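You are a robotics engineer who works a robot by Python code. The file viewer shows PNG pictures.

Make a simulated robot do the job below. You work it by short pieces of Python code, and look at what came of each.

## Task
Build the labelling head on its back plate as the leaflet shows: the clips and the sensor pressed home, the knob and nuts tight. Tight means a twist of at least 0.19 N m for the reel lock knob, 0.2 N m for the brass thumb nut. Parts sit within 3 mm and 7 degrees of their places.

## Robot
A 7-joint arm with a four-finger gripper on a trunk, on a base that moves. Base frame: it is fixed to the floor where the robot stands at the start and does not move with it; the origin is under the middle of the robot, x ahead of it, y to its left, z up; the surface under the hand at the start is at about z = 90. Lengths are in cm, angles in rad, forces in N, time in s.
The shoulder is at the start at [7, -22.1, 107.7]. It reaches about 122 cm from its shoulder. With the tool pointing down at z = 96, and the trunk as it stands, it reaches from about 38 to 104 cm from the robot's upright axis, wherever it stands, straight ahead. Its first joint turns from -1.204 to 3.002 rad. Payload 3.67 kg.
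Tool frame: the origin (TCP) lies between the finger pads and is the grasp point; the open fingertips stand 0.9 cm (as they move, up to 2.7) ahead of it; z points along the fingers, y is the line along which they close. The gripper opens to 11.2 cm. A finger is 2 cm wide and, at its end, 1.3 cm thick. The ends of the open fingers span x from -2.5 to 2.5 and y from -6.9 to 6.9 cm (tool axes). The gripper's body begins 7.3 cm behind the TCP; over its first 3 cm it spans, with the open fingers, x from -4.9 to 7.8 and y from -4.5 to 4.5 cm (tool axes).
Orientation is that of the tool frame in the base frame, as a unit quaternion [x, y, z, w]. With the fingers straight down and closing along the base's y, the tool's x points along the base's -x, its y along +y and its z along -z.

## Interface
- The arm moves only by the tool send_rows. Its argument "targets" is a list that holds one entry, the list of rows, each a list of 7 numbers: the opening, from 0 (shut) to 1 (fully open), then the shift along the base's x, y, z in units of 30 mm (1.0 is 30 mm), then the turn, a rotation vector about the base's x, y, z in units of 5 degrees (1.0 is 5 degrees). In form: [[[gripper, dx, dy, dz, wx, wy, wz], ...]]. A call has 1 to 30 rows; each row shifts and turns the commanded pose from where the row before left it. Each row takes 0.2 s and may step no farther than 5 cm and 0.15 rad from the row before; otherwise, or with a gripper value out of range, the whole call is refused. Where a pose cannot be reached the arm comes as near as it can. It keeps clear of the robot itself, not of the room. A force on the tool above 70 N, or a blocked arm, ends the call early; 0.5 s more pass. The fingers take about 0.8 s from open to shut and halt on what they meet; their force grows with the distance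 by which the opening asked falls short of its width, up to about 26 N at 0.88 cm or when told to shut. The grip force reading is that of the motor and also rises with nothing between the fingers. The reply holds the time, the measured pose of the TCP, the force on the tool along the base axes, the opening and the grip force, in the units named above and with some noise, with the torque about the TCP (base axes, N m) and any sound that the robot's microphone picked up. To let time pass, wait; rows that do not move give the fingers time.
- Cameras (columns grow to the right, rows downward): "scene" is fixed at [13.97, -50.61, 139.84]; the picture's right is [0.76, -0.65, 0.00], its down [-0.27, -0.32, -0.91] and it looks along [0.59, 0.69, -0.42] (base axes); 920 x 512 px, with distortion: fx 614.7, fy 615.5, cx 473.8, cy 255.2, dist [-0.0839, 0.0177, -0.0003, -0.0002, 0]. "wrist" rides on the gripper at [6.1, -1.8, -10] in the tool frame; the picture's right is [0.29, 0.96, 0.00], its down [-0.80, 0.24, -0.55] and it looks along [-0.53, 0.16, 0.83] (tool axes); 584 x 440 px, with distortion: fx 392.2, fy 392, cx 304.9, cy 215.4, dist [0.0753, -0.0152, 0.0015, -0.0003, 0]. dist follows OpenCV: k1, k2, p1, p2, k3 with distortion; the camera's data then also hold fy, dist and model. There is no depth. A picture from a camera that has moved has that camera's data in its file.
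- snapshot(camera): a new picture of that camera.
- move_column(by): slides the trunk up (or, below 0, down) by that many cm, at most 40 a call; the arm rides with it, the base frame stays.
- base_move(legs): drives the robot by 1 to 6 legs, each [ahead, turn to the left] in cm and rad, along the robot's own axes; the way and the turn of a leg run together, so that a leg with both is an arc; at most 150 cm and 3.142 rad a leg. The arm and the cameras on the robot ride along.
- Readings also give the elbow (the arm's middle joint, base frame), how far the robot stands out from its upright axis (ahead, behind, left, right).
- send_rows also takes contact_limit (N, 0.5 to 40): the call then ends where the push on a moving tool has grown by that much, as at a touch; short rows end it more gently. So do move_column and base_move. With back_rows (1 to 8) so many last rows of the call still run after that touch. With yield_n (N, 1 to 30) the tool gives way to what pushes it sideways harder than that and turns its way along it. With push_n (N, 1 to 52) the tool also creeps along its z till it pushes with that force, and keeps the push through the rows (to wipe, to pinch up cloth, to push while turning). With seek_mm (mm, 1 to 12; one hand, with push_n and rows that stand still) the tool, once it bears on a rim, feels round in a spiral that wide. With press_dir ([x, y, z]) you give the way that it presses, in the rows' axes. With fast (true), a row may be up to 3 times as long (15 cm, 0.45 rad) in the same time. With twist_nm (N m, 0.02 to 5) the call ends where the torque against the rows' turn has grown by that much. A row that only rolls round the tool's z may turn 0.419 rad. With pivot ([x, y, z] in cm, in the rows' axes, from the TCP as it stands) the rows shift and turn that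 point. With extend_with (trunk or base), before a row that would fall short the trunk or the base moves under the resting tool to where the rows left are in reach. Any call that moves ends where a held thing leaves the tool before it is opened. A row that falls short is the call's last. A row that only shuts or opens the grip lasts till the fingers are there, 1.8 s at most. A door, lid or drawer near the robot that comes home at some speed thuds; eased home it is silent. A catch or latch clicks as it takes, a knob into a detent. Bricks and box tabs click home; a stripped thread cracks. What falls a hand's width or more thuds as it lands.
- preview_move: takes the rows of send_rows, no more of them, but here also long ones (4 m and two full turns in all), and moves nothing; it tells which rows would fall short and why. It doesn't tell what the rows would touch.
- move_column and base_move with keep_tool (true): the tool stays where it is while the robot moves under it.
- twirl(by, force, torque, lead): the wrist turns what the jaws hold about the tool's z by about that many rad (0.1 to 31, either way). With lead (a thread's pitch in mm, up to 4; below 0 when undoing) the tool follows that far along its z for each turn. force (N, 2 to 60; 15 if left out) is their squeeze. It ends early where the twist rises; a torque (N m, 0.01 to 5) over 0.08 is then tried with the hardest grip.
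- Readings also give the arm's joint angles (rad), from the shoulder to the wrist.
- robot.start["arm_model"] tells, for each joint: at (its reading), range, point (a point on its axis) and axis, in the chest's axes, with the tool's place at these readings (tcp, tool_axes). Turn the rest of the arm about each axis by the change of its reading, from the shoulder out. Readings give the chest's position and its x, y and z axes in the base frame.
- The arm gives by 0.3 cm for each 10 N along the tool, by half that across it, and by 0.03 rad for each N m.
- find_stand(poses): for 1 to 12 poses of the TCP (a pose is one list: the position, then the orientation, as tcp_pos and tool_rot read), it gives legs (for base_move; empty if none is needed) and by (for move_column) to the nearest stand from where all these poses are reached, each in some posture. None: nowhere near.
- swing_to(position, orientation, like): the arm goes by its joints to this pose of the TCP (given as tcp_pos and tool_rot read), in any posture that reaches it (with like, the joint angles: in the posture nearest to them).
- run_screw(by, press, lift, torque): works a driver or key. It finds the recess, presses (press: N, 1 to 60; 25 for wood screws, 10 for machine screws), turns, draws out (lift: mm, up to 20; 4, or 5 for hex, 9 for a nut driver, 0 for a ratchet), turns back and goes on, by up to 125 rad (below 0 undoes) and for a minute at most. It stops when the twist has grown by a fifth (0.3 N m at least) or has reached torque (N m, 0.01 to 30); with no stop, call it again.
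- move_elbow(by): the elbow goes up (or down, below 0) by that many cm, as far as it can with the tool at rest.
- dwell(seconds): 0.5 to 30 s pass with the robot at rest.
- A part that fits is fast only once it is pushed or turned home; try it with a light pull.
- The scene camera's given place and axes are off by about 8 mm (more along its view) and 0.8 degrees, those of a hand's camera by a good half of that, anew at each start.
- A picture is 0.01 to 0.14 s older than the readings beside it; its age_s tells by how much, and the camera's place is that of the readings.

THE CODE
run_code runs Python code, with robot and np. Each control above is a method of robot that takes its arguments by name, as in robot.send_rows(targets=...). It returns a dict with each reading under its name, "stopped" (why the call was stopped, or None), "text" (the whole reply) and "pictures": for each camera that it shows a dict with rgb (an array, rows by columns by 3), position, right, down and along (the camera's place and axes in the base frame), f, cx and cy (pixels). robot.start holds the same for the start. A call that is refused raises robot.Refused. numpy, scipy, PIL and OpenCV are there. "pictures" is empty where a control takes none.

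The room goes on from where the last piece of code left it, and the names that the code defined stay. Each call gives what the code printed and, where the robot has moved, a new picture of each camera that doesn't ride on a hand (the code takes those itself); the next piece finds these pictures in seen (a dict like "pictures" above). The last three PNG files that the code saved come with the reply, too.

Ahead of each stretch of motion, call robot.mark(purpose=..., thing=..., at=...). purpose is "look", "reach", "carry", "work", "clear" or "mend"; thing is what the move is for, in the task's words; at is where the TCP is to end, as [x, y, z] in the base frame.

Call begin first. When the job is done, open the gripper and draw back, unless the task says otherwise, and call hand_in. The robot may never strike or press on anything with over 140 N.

Request:
begin()

```text
The code runs in /workdir/runs/start0.
clock: 0.0
tcp_pos: [61.9, -6.51, 121.39]
tool_rot: [0.0, 1.0, 0.0, 0.0]
ft_force: [0.3, -0.2, -0.7]
torque: [-0.01, 0.02, -0.04]
width: 11.2
grasp_force: 0.0
joint angles: [2.96, 0.077, 0.382, 1.819, -0.148, -1.187, 0.421]
elbow: [19.85, -24.75, 158.29]
trunk travel left (down, up): [-52.5, 31.5]
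robot x, y, heading: [0.01, -0.16, 0.002]
stands out: [68.0, 28.0, 30.0, 32.2]
chest position: [0.06, -0.08, 107.73]
chest axes: [[1.0, 0.0, -0.0001], [0.0, 1.0, 0.0002], [0.0001, -0.0002, 1.0]]
at 0 s; pictures: scene
```

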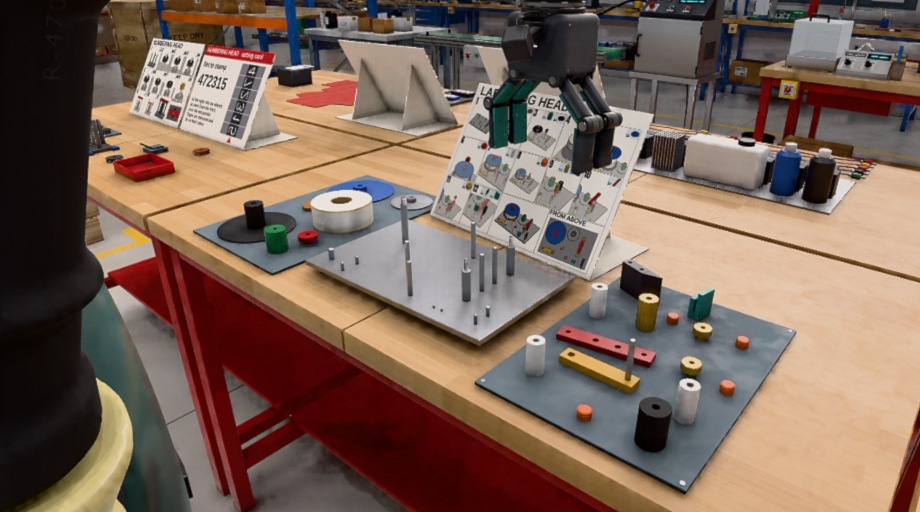

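```python
from PIL import Image
import cv2, json
print({k:(v if k!='pictures' else list(v.keys())) for k,v in robot.start.items()})
s=robot.snapshot(camera='scene'); w=robot.snapshot(camera='wrist')
for n,p in (('scene',s),('wrist',w)):
    pic=p['pictures'][n]
    print({k:v for k,v in pic.items() if k!='rgb'})
Image.fromarray(w['pictures']['wrist']['rgb']).resize((1168,880),Image.LANCZOS).save('w0.png')
im=Image.fromarray(s['pictures']['scene']['rgb'])
im.crop((420,70,670,290)).resize((1250,1100),Image.LANCZOS).save('leaf.png')
im.resize((1840,1024),Image.LANCZOS).save('s0.png')
```

```text
{'stopped': None, 'text': 'clock: 0.0\ntcp_pos: [61.9, -6.51, 121.39]\ntool_rot: [0.0, 1.0, 0.0, 0.0]\nft_force: [0.3, -0.2, -0.7]\ntorque: [-0.01, 0.02, -0.04]\nwidth: 11.2\ngrasp_force: 0.0\njoint angles: [2.96, 0.077, 0.382, 1.819, -0.148, -1.187, 0.421]\nelbow: [19.85, -24.75, 158.29]\ntrunk travel left (down, up): [-52.5, 31.5]\nrobot x, y, heading: [0.01, -0.16, 0.002]\nstands out: [68.0, 28.0, 30.0, 32.2]\nchest position: [0.06, -0.08, 107.73]\nchest axes: [[1.0, 0.0, -0.0001], [0.0, 1.0, 0.0002], [0.0001, -0.0002, 1.0]]', 'clock': 0.0, 'tcp_pos': [61.9, -6.51, 121.39], 'tool_rot': [0.0, 1.0, 0.0, 0.0], 'ft_force': [0.3, -0.2, -0.7], 'torque': [-0.01, 0.02, -0.04], 'width': 11.2, 'grasp_force': 0.0, 'joint angles': [2.96, 0.077, 0.382, 1.819, -0.148, -1.187, 0.421], 'elbow': [19.85, -24.75, 158.29], 'trunk travel left (down, up)': [-52.5, 31.5], 'robot x, y, heading': [0.01, -0.16, 0.002], 'stands out': [68.0, 28.0, 30.0, 32.2], 'chest position': [0.06, -0.08, 107.73], 'chest axes': [[1.0, 0.0, -0.0001], [0.0, 1.0, 0.0002], [0.0001, -0.0002, 1.0]], 'pictures': ['scene', 'wrist'], 'arm_model': {'at': [2.96008, 0.07679, 0.38135, 1.81793, -0.14905, -1.18595, 0.42097], 'range':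 [[-1.15192, 2.96706], [-0.40143, 2.56563], [-2.56563, 2.56563], [0.03491, 2.51327], [-2.86234, 2.86234], [-2.00713, 2.00713], [-3.00197, 3.00197]], 'point': [[6.99, -13.59, 0.01], [6.99, -22.12, 0.01], [9.79, -23.32, 15.31], [19.7, -24.74, 50.5], [34.15, -18.87, 48.09], [61.77, -6.51, 35.85], [61.78, -6.52, 30.35]], 'axis': [[0.0, -1.0, 0.0002], [0.9836, 0.0, -0.1805], [0.1799, -0.0765, 0.9807], [-0.3533, 0.9254, 0.137], [0.8462, 0.3786, -0.3751], [0.4086, -0.9127, 0.0006], [0.0005, -0.0004, -1.0]], 'slides': [False, False, False, False, False, False, False], 'tcp': [61.78, -6.52, 13.7], 'tool_axes': [[-1.0, 0.0, -0.0005], [0.0, 1.0, -0.0004], [0.0005, -0.0004, -1.0]]}}
{'position': array([ 13.97, -50.61, 139.84]), 'right': array([ 0.7639, -0.6453,  0.    ]), 'down': array([-0.2719, -0.3219, -0.9069]), 'along': array([ 0.5852,  0.6928, -0.4214]), 'f': 614.7, 'cx': 473.8, 'cy': 255.2, 'fy': 615.5, 'dist': array([-0.0839,  0.0177, -0.0003, -0.0002,  0.    ]), 'model': 'radial', 'age_s': 0.106}
{'position': array([ 55.75,  -8.34, 131.36]), 'right': array([-2.861e-01,  9.582e-01,  6.000e-04]), 'down': array([0.7976, 0.2378, 0.5543]), 'along': array([ 0.531 ,  0.159 , -0.8323]), 'f': 392.2, 'cx': 304.9, 'cy': 215.4, 'fy': 392.0, 'dist': array([ 0.0753, -0.0152,  0.0015, -0.0003,  0.    ]), 'model': 'radial', 'age_s': 0.13}
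at 0 s; pictures: w0.png, leaf.png, s0.png
```

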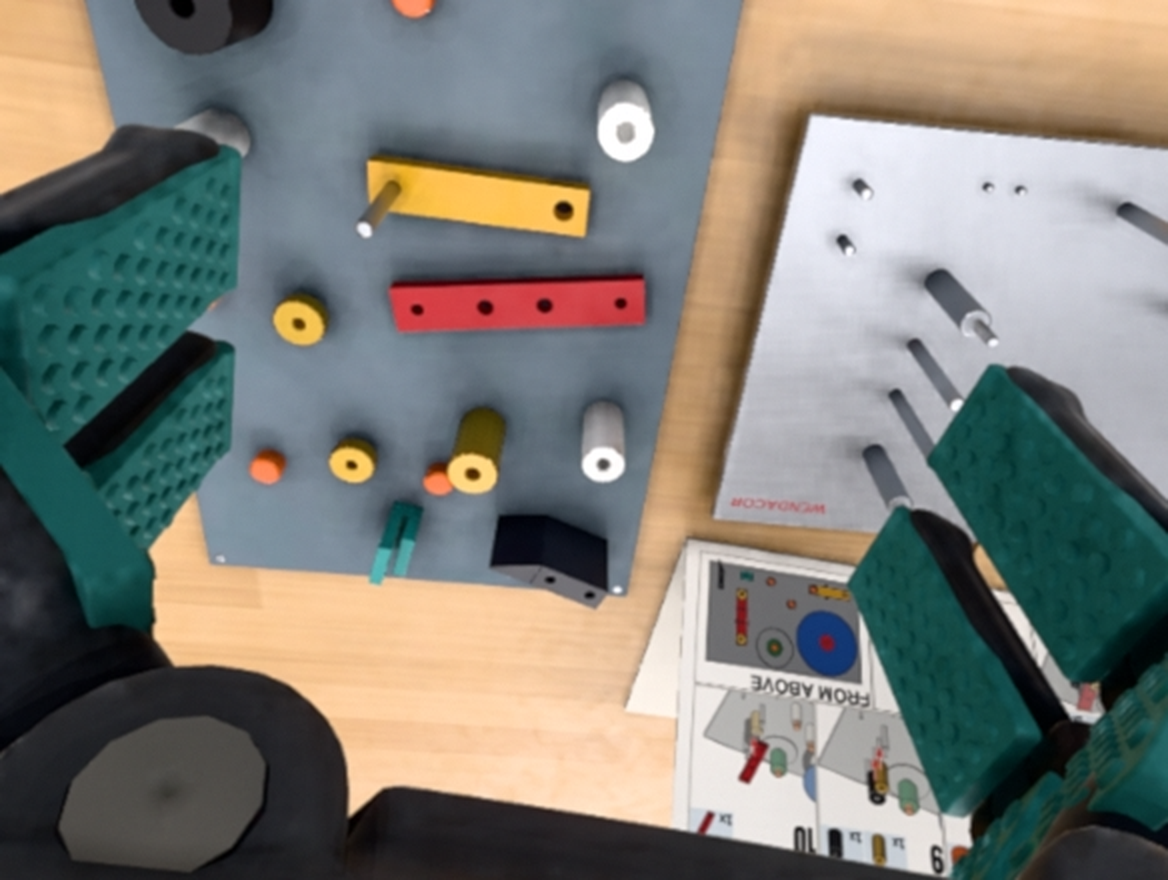

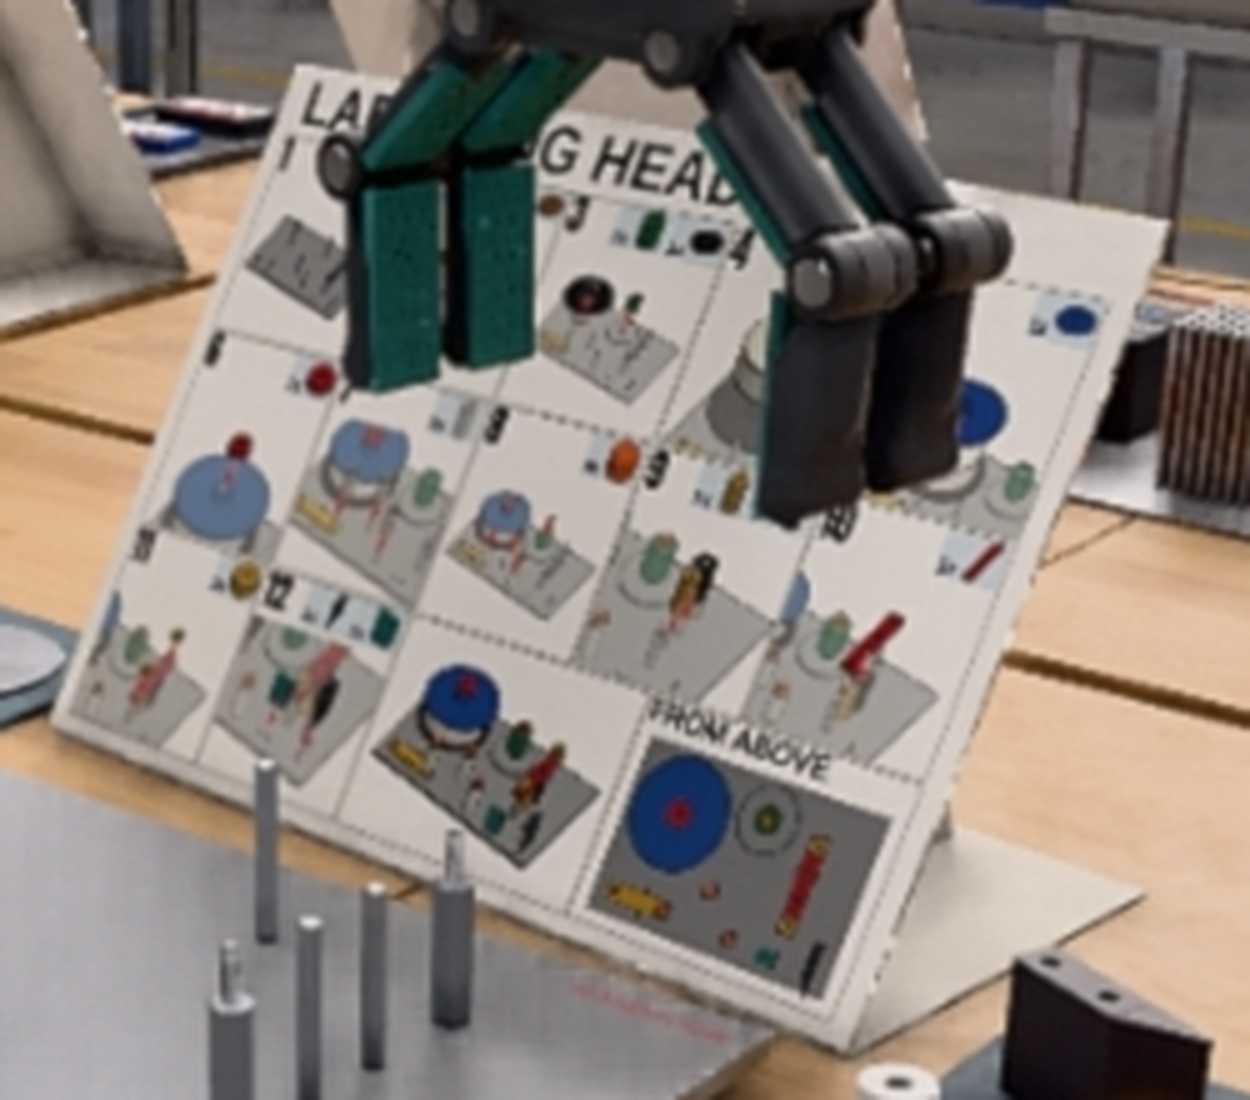

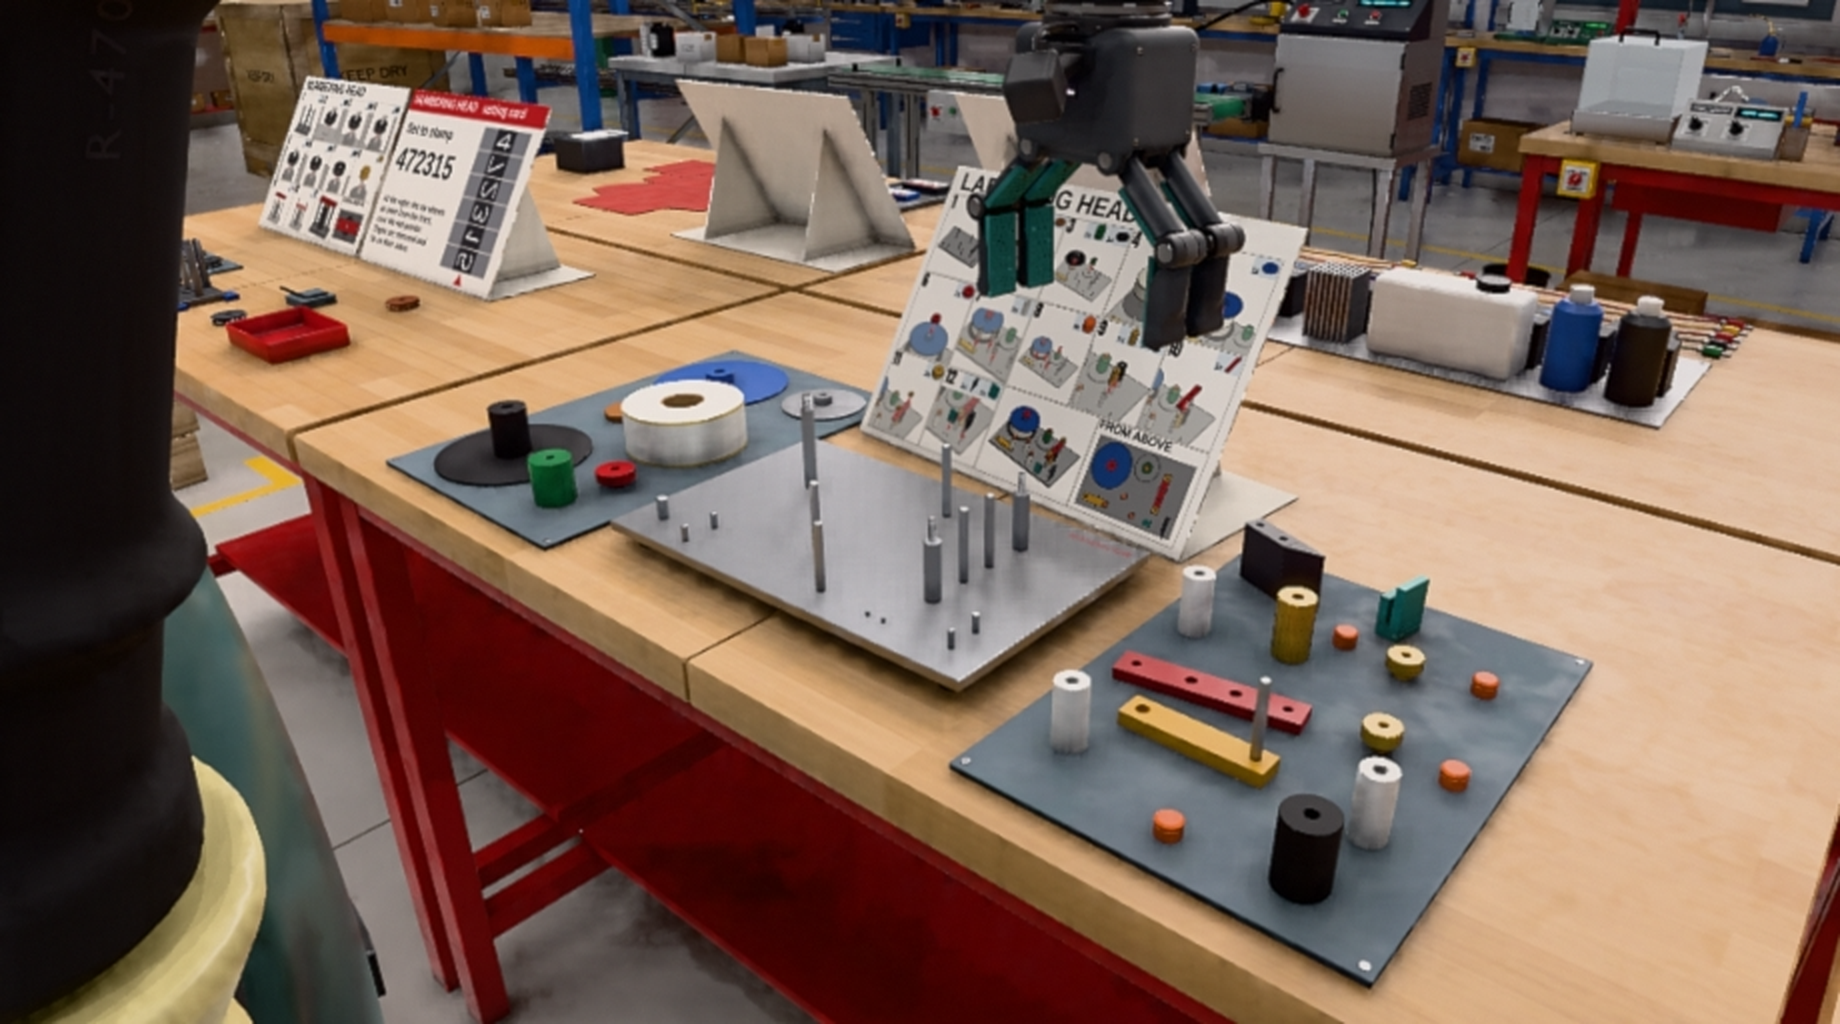

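```python
from scipy.spatial.transform import Rotation as Rot
def Kd(p): return np.array([[p['f'],0,p['cx']],[0,p.get('fy',p['f']),p['cy']],[0,0,1.]]), np.array(p.get('dist',np.zeros(5)),float)
def Rc(p):
    M=np.stack([p['right'],p['down'],p['along']],1).astype(float)
    U,_,Vt=np.linalg.svd(M); return U@Vt
def ray(p,uv):
    K,d=Kd(p); n=cv2.undistortPointsIter(np.array(uv,float).reshape(-1,1,2),K,d,None,None,(3,50,1e-9)).reshape(-1,2)
    v=np.c_[n,np.ones(len(n))]@Rc(p).T
    return v/np.linalg.norm(v,axis=1,keepdims=True)
def onz(p,uv,z):
    v=ray(p,uv); o=np.array(p['position'],float)
    t=(z-o[2])/v[:,2]; r=o+t[:,None]*v
    return r[0] if len(r)==1 else r
def proj(p,X):
    K,d=Kd(p); X=np.array(X,float).reshape(-1,3); c=(X-p['position'])@Rc(p)
    uv,_=cv2.projectPoints(c,np.zeros(3),np.zeros(3),K,d); uv=uv.reshape(-1,2)
    return uv[0] if len(uv)==1 else uv
def tri(obs):
    A=np.zeros((3,3));b=np.zeros(3)
    for p,uv in obs:
        v=ray(p,uv)[0]; M=np.eye(3)-np.outer(v,v); A+=M; b+=M@p['position']
    X=np.linalg.solve(A,b)
    return X,[np.round(proj(p,X)-uv,1) for p,uv in obs]
S0=s['pictures']['scene']; W0=w['pictures']['wrist']
np.set_printoptions(precision=2,suppress=True,linewidth=150)
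for n,uv in dict(leafBL=(862,429),leafBR=(1180,557),matR1=(951,766),matR2=(1372,985),matR3=(1592,662),matL1=(388,463),matL2=(546,546),matL3=(735,351)).items():
    print(n,onz(S0,np.array(uv)/2,90))
for n,uv in dict(p1=(611,523),p2=(960,682),p3=(1150,553),p4=(812,440)).items():
    print(n,onz(S0,np.array(uv)/2,91.5))
print(tri([(S0,np.array([960,682])/2),(W0,np.array([810,115])/2)]))
print(tri([(S0,np.array([1580,661])/2),(W0,np.array([221,559])/2)]))
print(tri([(S0,np.array([1265,680])/2),(W0,np.array([365,230])/2)]))
print(tri([(S0,np.array([1180,557])/2),(W0,np.array([687,540])/2)]))
print(tri([(S0,np.array([1297,596])/2),(W0,np.array([473,473])/2)]))
print(tri([(S0,np.array([1071,680])/2),(W0,np.array([626,132])/2)]))
```

```text
leafBL [89.82 54.08 90.  ]
leafBR [92.67 10.42 90.  ]
matR1 [57.3   0.33 90.  ]
matR2 [ 61.8 -29.   90. ]
matR3 [103.37 -22.2   90.  ]
matL1 [45.24 79.08 90.  ]
matL2 [50.19 49.1  90.  ]
matL3 [94.1  88.41 90.  ]
p1 [55.71 46.72 91.5 ]
p2 [62.92  5.96 91.5 ]
p3 [88.89 10.78 91.5 ]
p4 [81.54 51.77 91.5 ]
(array([60.57,  2.74, 94.02]), [array([2.4, 0.3]), array([ 3.6, -1.8])])
(array([ 98.3 , -22.76,  92.14]), [array([-2. ,  1.6]), array([-2.1,  2.3])])
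(array([ 69.56, -14.86,  99.09]), [array([ 0.2, -0.1]), array([ 0.2, -0.2])])
(array([86.43,  5.79, 93.81]), [array([-1. ,  0.3]), array([-1.1,  0.8])])
(array([82.23, -8.22, 97.51]), [array([-1.1,  0.5]), array([-1.2,  1.1])])
(array([62.9 , -5.25, 97.2 ]), [array([ 2. , -0.1]), array([ 2.7, -1.7])])
at 0 s; pictures: none, as the robot has not moved
```

```python
from scipy.optimize import least_squares
for zt in (90.5,92):
    BL=onz(S0,np.array([862,429])/2,zt); BR=onz(S0,np.array([1180,557])/2,zt)
    e=(BL-BR)/np.linalg.norm(BL-BR); n=np.array([e[1],-e[0],0])
    f=lambda x: np.r_[proj(S0,BR+n*x[0]+[0,0,x[1]])-np.array([1306,228])/2, proj(S0,BL+n*x[0]+[0,0,x[1]])-np.array([960,166])/2]
    r=least_squares(f,[10,25]); print(BL,BR,e,n,r.x,r.fun)
RT0=Rot.from_quat([0,1,0,0])
CAMP=np.array([6.1,-1.8,-10.]); 
CAMR=RT0.inv().as_matrix()@Rc(W0); print(CAMR, RT0.inv().apply(W0['position']-np.array(w['tcp_pos'])), w['tcp_pos'],w['tool_rot'])
print(w['text'])
```

```text
[89.06 53.03 90.5 ] [91.88  9.81 90.5 ] [-0.07  1.    0.  ] [1.   0.07 0.  ] [15.08 26.93] [ 0.09 -0.19 -0.09  0.25]
[86.78 49.88 92.  ] [89.51  7.97 92.  ] [-0.07  1.    0.  ] [1.   0.07 0.  ] [14.62 26.11] [ 0.09 -0.19 -0.09  0.25]
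Traceback (most recent call last):
  File "code3", line 10, in <module>
    CAMR=RT0.inv().as_matrix()@Rc(W0); print(CAMR, RT0.inv().apply(W0['position']-np.array(w['tcp_pos'])), w['tcp_pos'],w['tool_rot'])
                                                                                           ~^^^^^^^^^^^
KeyError: 'tcp_pos'
at 0 s; pictures: none, as the robot has not moved
```

```python
print(w.keys(), w['text'])
CAMR=RT0.inv().as_matrix()@Rc(W0); print(CAMR, RT0.inv().apply(W0['position']-np.array(robot.start['tcp_pos'])))
import inspect
print([m for m in dir(robot) if not m.startswith('_')])
```

```text
dict_keys(['stopped', 'text', 'taken', 'pictures']) taken
[[ 0.29 -0.8  -0.53]
 [ 0.96  0.24  0.16]
 [-0.   -0.55  0.83]] [ 6.15 -1.83 -9.97]
['Refused', 'start']
at 0 s; pictures: none, as the robot has not moved
```

```python
import time, pickle
class St: pass
st=St(); st.p=np.array(robot.start['tcp_pos'],float); st.R=Rot.from_quat(robot.start['tool_rot']); st.g=1.0; st.last=robot.start
def Rd(yaw_deg,tilt=0.):
    # fingers down, turned by yaw about base z; tilt>0 leans the fingers forward
    return Rot.from_euler('z',yaw_deg,degrees=True)*Rot.from_euler('y',-tilt,degrees=True)*RT0
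def yaw_of(R):
    x=R.apply([1,0,0]); return np.degrees(np.arctan2(-x[1],-x[0]))
def upd(r,resync=False):
    st.last=r; st.mp=np.array(r['tcp_pos'],float); st.mR=Rot.from_quat(r['tool_rot'])
    if resync or r['stopped']: st.p=st.mp.copy(); st.R=st.mR
def brief(r):
    R=Rot.from_quat(r['tool_rot']); z=R.apply([0,0,1])
    print('t',r['clock'],'p',r['tcp_pos'],'yaw %.1f'%yaw_of(R),'z',np.round(z,3),'F',r['ft_force'],'T',r['torque'],'w',r['width'],'gf',r['grasp_force'],'stop',r['stopped'])
def plan(wps,v=3.2,w=0.11,rnd=3.0,ease=True,p0=None,R0=None,g0=None):
    # wps: list of (pos, Rot or None, grip or None); returns absolute samples with rounded corners and eased ends
    P=[st.p.copy() if p0 is None else np.array(p0,float)];Rs=[st.R if R0 is None else R0];G=[st.g if g0 is None else g0]
    for wp in wps:
        P.append(np.array(wp[0],float)); Rs.append(wp[1] if len(wp)>1 and wp[1] is not None else Rs[-1]); G.append(wp[2] if len(wp)>2 and wp[2] is not None else G[-1])
    dp=[];dq=[];dg=[]
    for i in range(len(P)-1):
        L=np.linalg.norm(P[i+1]-P[i]); rv=(Rs[i+1]*Rs[i].inv()).as_rotvec(); a=np.linalg.norm(rv)
        n=max(int(np.ceil(max(L/v,a/w,abs(G[i+1]-G[i])/0.3)*20)),1)
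        for k in range(n):
            t=k/n; dp.append(P[i]+t*(P[i+1]-P[i])); dq.append((Rot.from_rotvec(rv*t)*Rs[i]).as_quat()); dg.append(G[i]+t*(G[i+1]-G[i]))
    dp.append(P[-1]);dq.append(Rs[-1].as_quat());dg.append(G[-1])
    dp=np.array(dp);dq=np.array(dq);dg=np.array(dg)
    for i in range(1,len(dq)):
        if dq[i]@dq[i-1]<0: dq[i]*=-1
    h=max(int(rnd/v*20),1) if ease else 1
    def sm(A):
        A=np.concatenate([np.repeat(A[:1],2*h,0),A,np.repeat(A[-1:],2*h,0)]); c=np.cumsum(np.concatenate([A[:1]*0,A]),0); m=2*h+1
        return (c[m:]-c[:-m])/m
    if ease: dp,dq,dg=sm(dp),sm(dq),sm(dg)
    N=int(np.ceil((len(dp)-1)/20)); idx=np.round(np.linspace(0,len(dp)-1,N+1)).astype(int)[1:]
    return [(dp[i],Rot.from_quat(dq[i]),float(np.clip(dg[i],0,1))) for i in idx]
def torows(S,p0=None,R0=None):
    p=st.p if p0 is None else p0; R=st.R if R0 is None else R0; rows=[]
    for q,Q,g in S:
        rows.append([g]+list((q-p)/3.)+list((Q*R.inv()).as_rotvec()/np.radians(5))); p,R=q,Q
    return [[float(x) for x in r] for r in rows]
def send(S,quiet=False,**kw):
    for i in range(0,len(S),30):
        C=S[i:i+30]; r=robot.send_rows(targets=[torows(C)],**kw)
        st.p,st.R,st.g=C[-1][0].copy(),C[-1][1],C[-1][2]
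        upd(r,resync=any(k in kw for k in('push_n','yield_n')))
        if r['stopped']: break
    if not quiet: brief(r)
    return r
def go(wps,v=3.2,w=0.11,rnd=3.0,hold=0,**kw):
    S=plan(wps,v,w,rnd); S+= [S[-1]]*hold
    return send(S,**kw)
def prev(wps,**kw):
    S=plan(wps,**kw); r=robot.preview_move(targets=[torows(S[:30])]); print(len(S),r['text'])
VIEWS={}
def snap(name,n=3,cam='wrist'):
    ps=[robot.snapshot(camera=cam)['pictures'][cam] for i in range(n)]
    p=dict(ps[-1]); p['rgb']=np.mean([q['rgb'].astype(float) for q in ps],0).round().astype(np.uint8)
    for k in('position','right','down','along'): p[k]=np.mean([q[k] for q in ps],0)
    p['cam']=cam; p['tcp']=np.array(st.last['tcp_pos']); p['rot']=np.array(st.last['tool_rot']); p['width']=st.last['width']
    VIEWS[name]=p; return p
def save(p,fn,k=2,box=None,rot=False):
    im=Image.fromarray(p['rgb'] if isinstance(p,dict) else p)
    if box: im=im.crop(box)
    im=im.resize((int(im.width*k),int(im.height*k)),Image.LANCZOS)
    if rot: im=im.rotate(180)
    im.save(fn)
snap('w0',5); snap('s0',8,'scene')
def campose(c,R): return np.array(c)-R.apply(CAMP)
RL=Rd(-12,16)
pL1=campose([73.5,17,128.5],RL); print(pL1)
prev([(pL1,RL)])
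robot.mark(purpose='look',thing='leaflet',at=[float(x) for x in pL1])
r=go([(pL1,RL)],hold=1)
print(r['text'], r['pictures'].keys())
p=snap('L1',5); save(p,'a.png',2.5,rot=True)
```

```text
[ 82.31  16.97 120.57]
12 every row is in reach
t 3.1 p [82.1, 16.84, 120.51] yaw -11.9 z [ 0.27 -0.06 -0.96] F [0.2, -0.5, -0.6] T [0.01, -0.02, -0.02] w 11.2 gf 0.2 stop None
clock: 3.1
tcp_pos: [82.1, 16.84, 120.51]
tool_rot: [0.103, 0.985, -0.015, 0.137]
ft_force: [0.2, -0.5, -0.6]
torque: [0.01, -0.02, -0.02]
width: 11.2
grasp_force: 0.2
joint angles: [2.576, -0.236, 0.536, 1.183, -0.323, -1.173, 0.866]
elbow: [36.78, -8.23, 148.42]
joints allow a turn about the tool's z of: [0.0, -4.189]
trunk travel left (down, up): [-52.5, 31.5]
robot x, y, heading: [0.01, -0.16, 0.002]
stands out: [86.2, 28.0, 30.0, 30.2]
chest position: [0.12, 0.0, 107.87]
chest axes: [[1.0, 0.0001, -0.0001], [-0.0001, 1.0, 0.0], [0.0001, 0.0, 1.0]] dict_keys([])
at 3 s; pictures: scene, a.png
```

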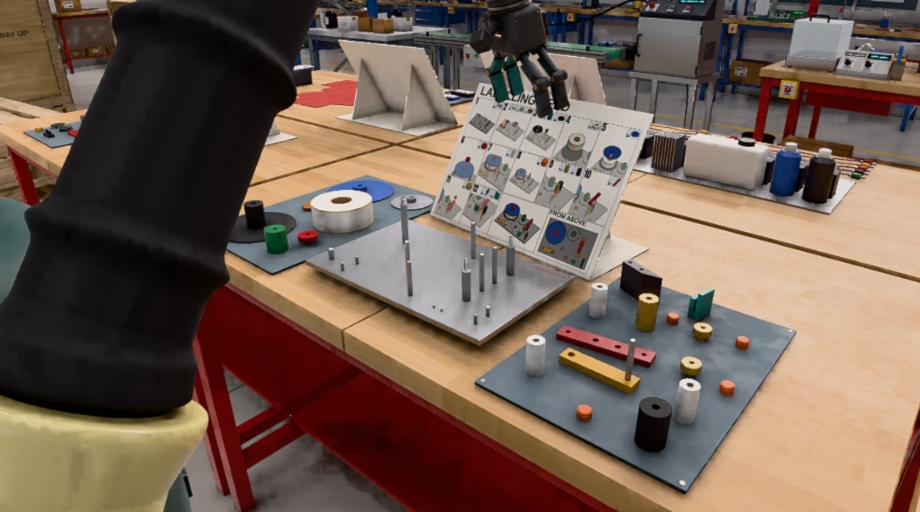

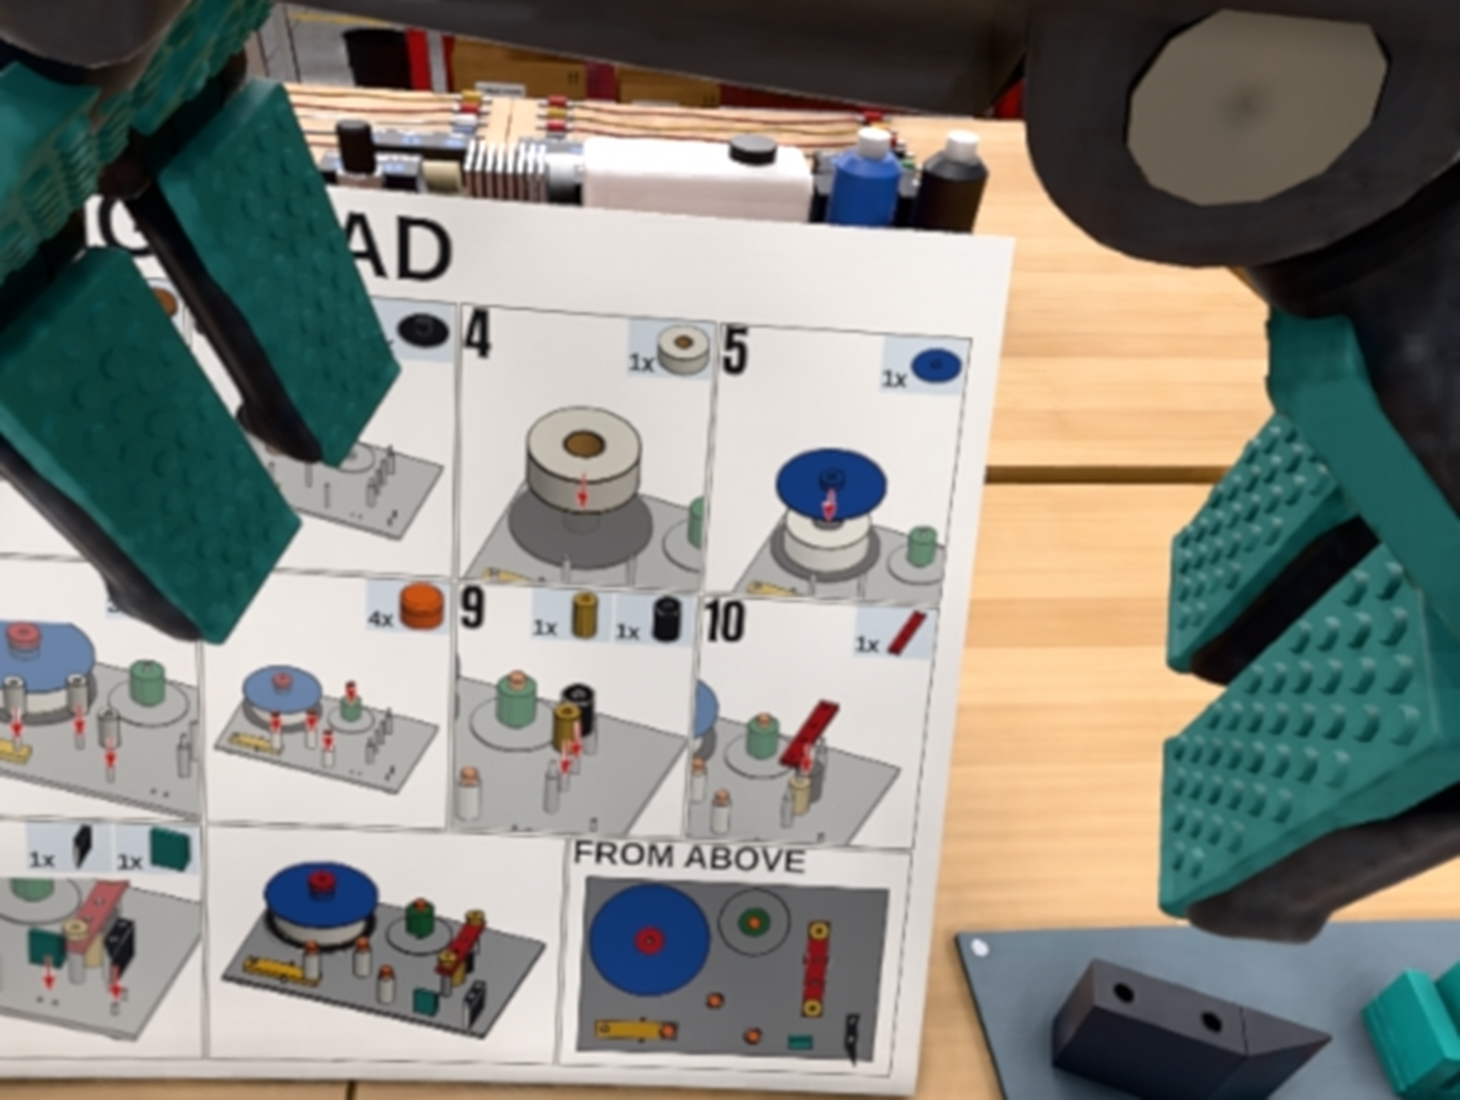

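```python
p=snap('L1',10)
def rbox(x0,y0,x1,y1,k=2.5): return (int(584-x1/k),int(440-y1/k),int(584-x0/k),int(440-y0/k))
save(p,'a.png',8,rbox(550,820,930,1090),rot=True)
save(p,'b.png',6,rbox(0,800,570,1080),rot=True)
save(p,'c.png',5,rbox(190,560,950,850),rot=True)
snap('s1',8,'scene')
```

```text
at 3 s; pictures: a.png, b.png, c.png
```

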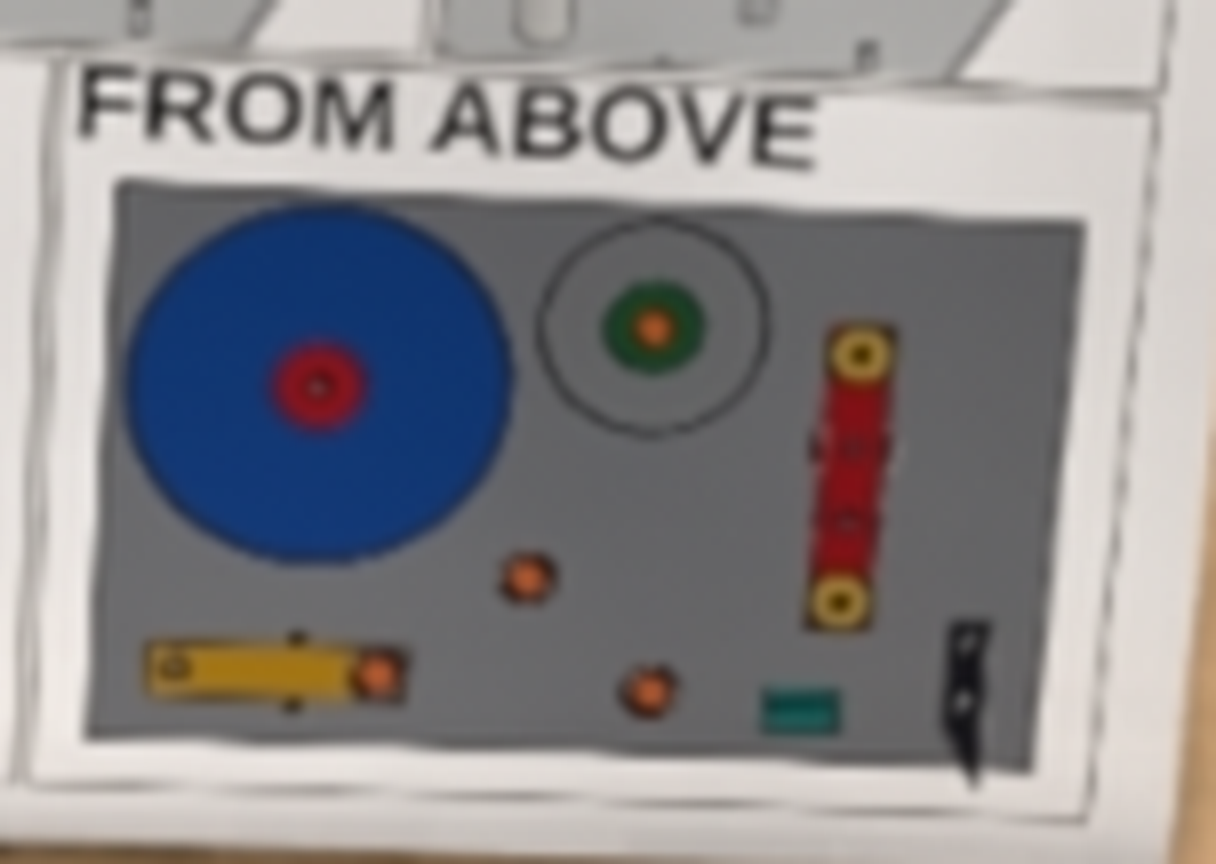

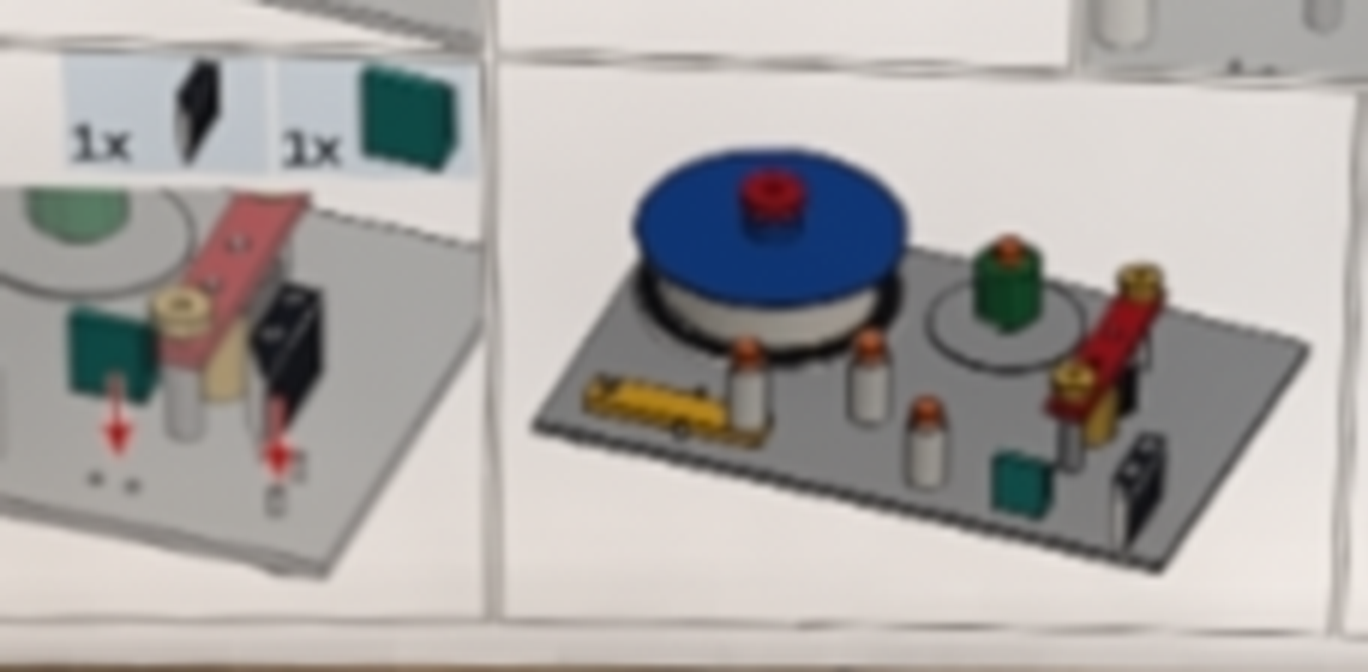

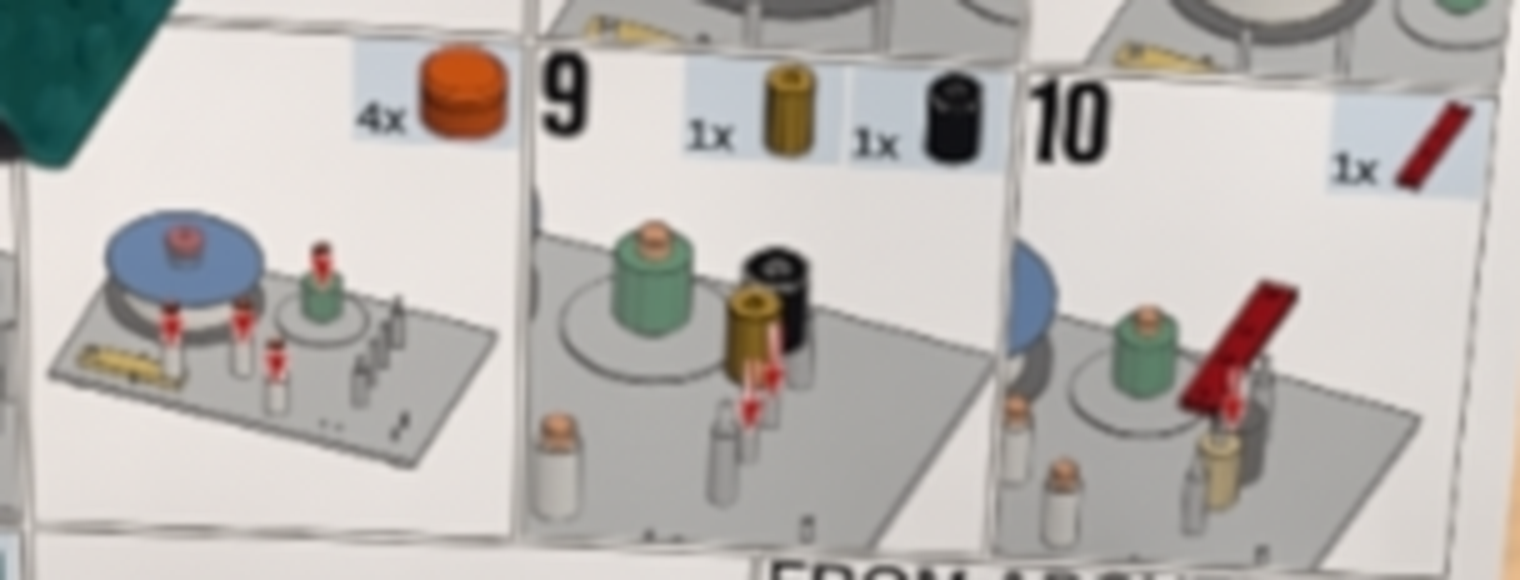

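```python
ZT=91.5
for n,uv,z in [('edge1',(690,665),ZT),('edge2',(297,434),ZT),('edge3',(1150,925),ZT),('hub',(513,453),ZT+.5),('blue',(720,381),ZT+.5),('grey',(824,405),ZT+.5),('cork',(622,412),ZT+.5),('rolltop',(683,401),ZT+4.5),('green',(554,496),ZT+.3),('knob',(616,479),ZT+.3),
  ('blackroll',(1303,880),ZT+.3),('clipfar',(1484,692),ZT+.3),('clip',(1168,834),ZT+.3),('peel',(1282,590),ZT+.3)]:
    print(n,onz(S0,np.array(uv)/2,z))
print(onz(S0,np.array([[621,401],[746,401]])/2,ZT+4.5))
q=list(RT0.as_quat())
poses=[[85,78,96],[88,60,96],[52,70,96],[95,-22,96],[58,-26,96],[60,15,97],[55,45,96],[85,78,108],[95,-22,108],[60,15,112]]
print(robot.find_stand(poses=[list(map(float,p))+[0.,1.,0.,0.] for p in poses]))
```

```text
edge1 [49.15 20.48 91.5 ]
edge2 [39.04 90.59 91.5 ]
edge3 [ 54.98 -19.15  91.5 ]
hub [55.05 67.95 92.  ]
blue [83.29 73.74 92.  ]
grey [87.98 58.73 92.  ]
cork [69.37 71.67 92.  ]
rolltop [71.19 60.27 96.  ]
green [53.95 55.24 91.8 ]
knob [60.41 55.11 91.8 ]
blackroll [ 63.99 -22.71  91.8 ]
clipfar [ 90.1  -19.79  91.8 ]
clip [ 61.24 -14.99  91.8 ]
peel [91.63 -1.1  91.8 ]
[[66.18 64.58 96.  ]
 [76.25 55.92 96.  ]]
{'stopped': None, 'text': 'legs: [[0.0, 1.19], [40.39, 0.0], [0.0, -0.929]]\nby: -10.0', 'legs': [[0.0, 1.19], [40.39, 0.0], [0.0, -0.929]], 'by': -10.0, 'pictures': {}}
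at 3 s; pictures: scene
```

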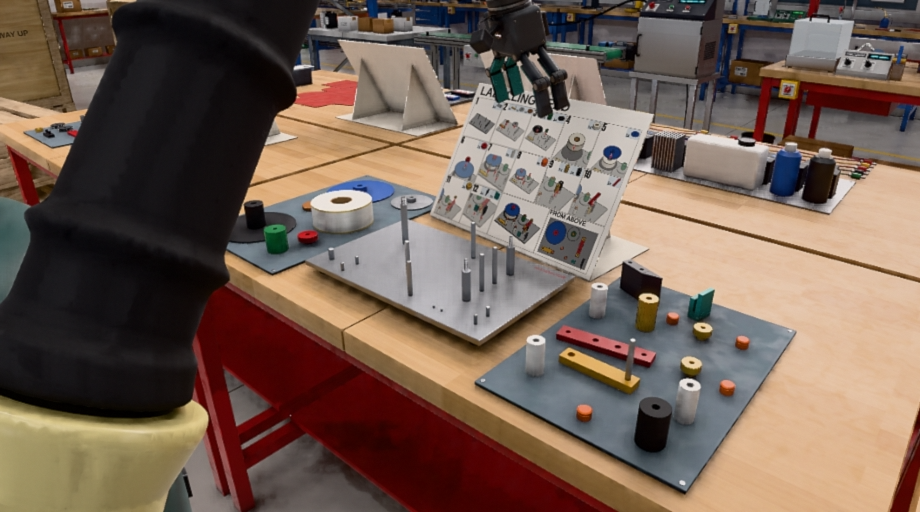

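```python
robot.mark(purpose='reach',thing='stand in front of the back plate and both mats',at=[65.,86.,132.5])
r=robot.move_column(by=12); upd(r,True); brief(r)
r=robot.base_move(legs=[[0,1.545],[32,0],[0,-1.045]]); upd(r,True); print(r['text'])
p=snap('M0',5); save(p,'a.png',2,rot=True)
```

```text
t 5.1 p [82.16, 16.98, 132.42] yaw -11.9 z [ 0.27 -0.06 -0.96] F [0.3, -0.4, -0.2] T [0.01, -0.01, 0.02] w 11.2 gf 0.0 stop None
clock: 14.0
tcp_pos: [67.85, 83.72, 132.64]
tool_rot: [-0.128, 0.982, 0.018, 0.136]
ft_force: [-0.1, 0.4, 0.8]
torque: [0.01, 0.0, -0.02]
width: 11.2
grasp_force: 0.1
joint angles: [2.576, -0.236, 0.534, 1.183, -0.319, -1.173, 0.864]
elbow: [38.14, 40.69, 160.38]
trunk travel left (down, up): [-64.6, 19.4]
robot x, y, heading: [1.77, 31.5, 0.461]
stands out: [86.2, 28.0, 30.0, 30.3]
chest position: [1.9, 31.69, 119.73]
chest axes: [[0.8936, 0.449, -0.0002], [-0.449, 0.8936, 0.0003], [0.0003, -0.0002, 1.0]]
at 14 s; pictures: scene, a.png
```

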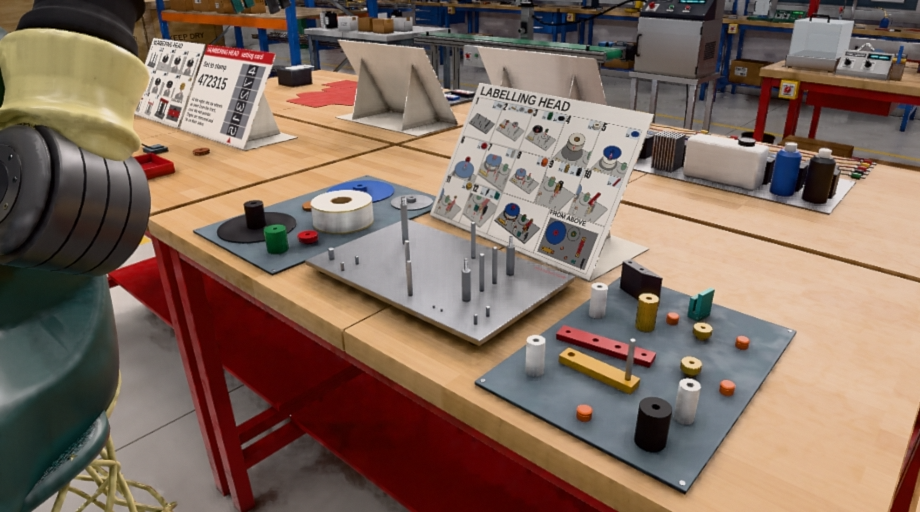

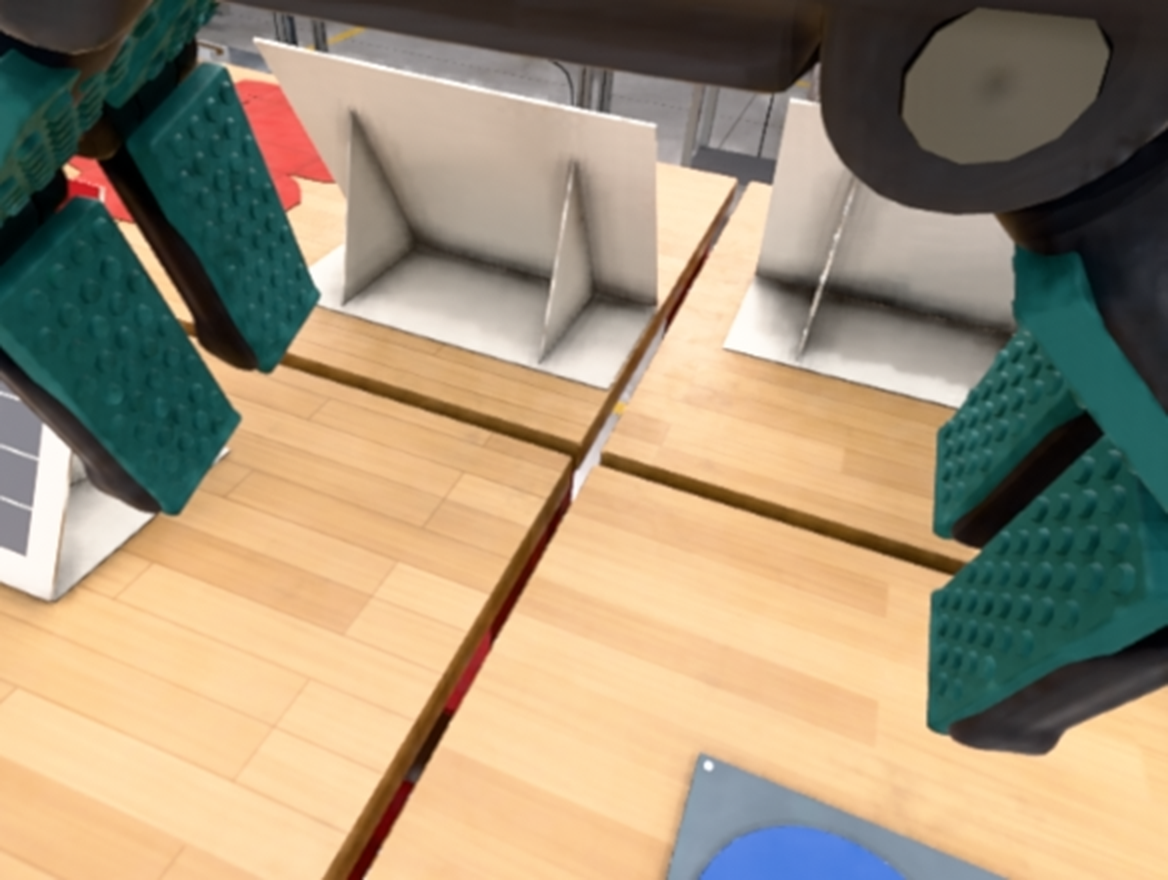

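```python
snap('s2',12,'scene')
pL2=campose([72.5,38,128.5],RL)
robot.mark(purpose='look',thing='leaflet',at=[float(x) for x in pL2])
r=go([(pL2,RL)],hold=1,v=3.8)
print(r['text'])
p=snap('L2',10); save(p,'a.png',2.5,rot=True)
```

```text
t 17.6 p [81.22, 37.87, 120.58] yaw -11.7 z [ 0.28 -0.06 -0.96] F [-0.2, 0.2, 0.6] T [-0.01, -0.01, 0.02] w 11.2 gf 0.1 stop None
clock: 17.6
tcp_pos: [81.22, 37.87, 120.58]
tool_rot: [0.101, 0.985, -0.014, 0.141]
ft_force: [-0.2, 0.2, 0.6]
torque: [-0.01, -0.01, 0.02]
width: 11.2
grasp_force: 0.1
joint angles: [2.796, 0.145, 0.038, 1.861, -0.469, -0.759, 0.956]
elbow: [39.88, 17.86, 167.09]
joints allow a turn about the tool's z of: [2.094, -4.538]
trunk travel left (down, up): [-64.6, 19.4]
robot x, y, heading: [1.77, 31.5, 0.461]
stands out: [80.0, 28.0, 30.0, 37.1]
chest position: [1.98, 31.6, 119.89]
chest axes: [[0.8934, 0.4493, -0.0002], [-0.4493, 0.8934, 0.0001], [0.0002, 0.0, 1.0]]
at 18 s; pictures: scene, a.png
```

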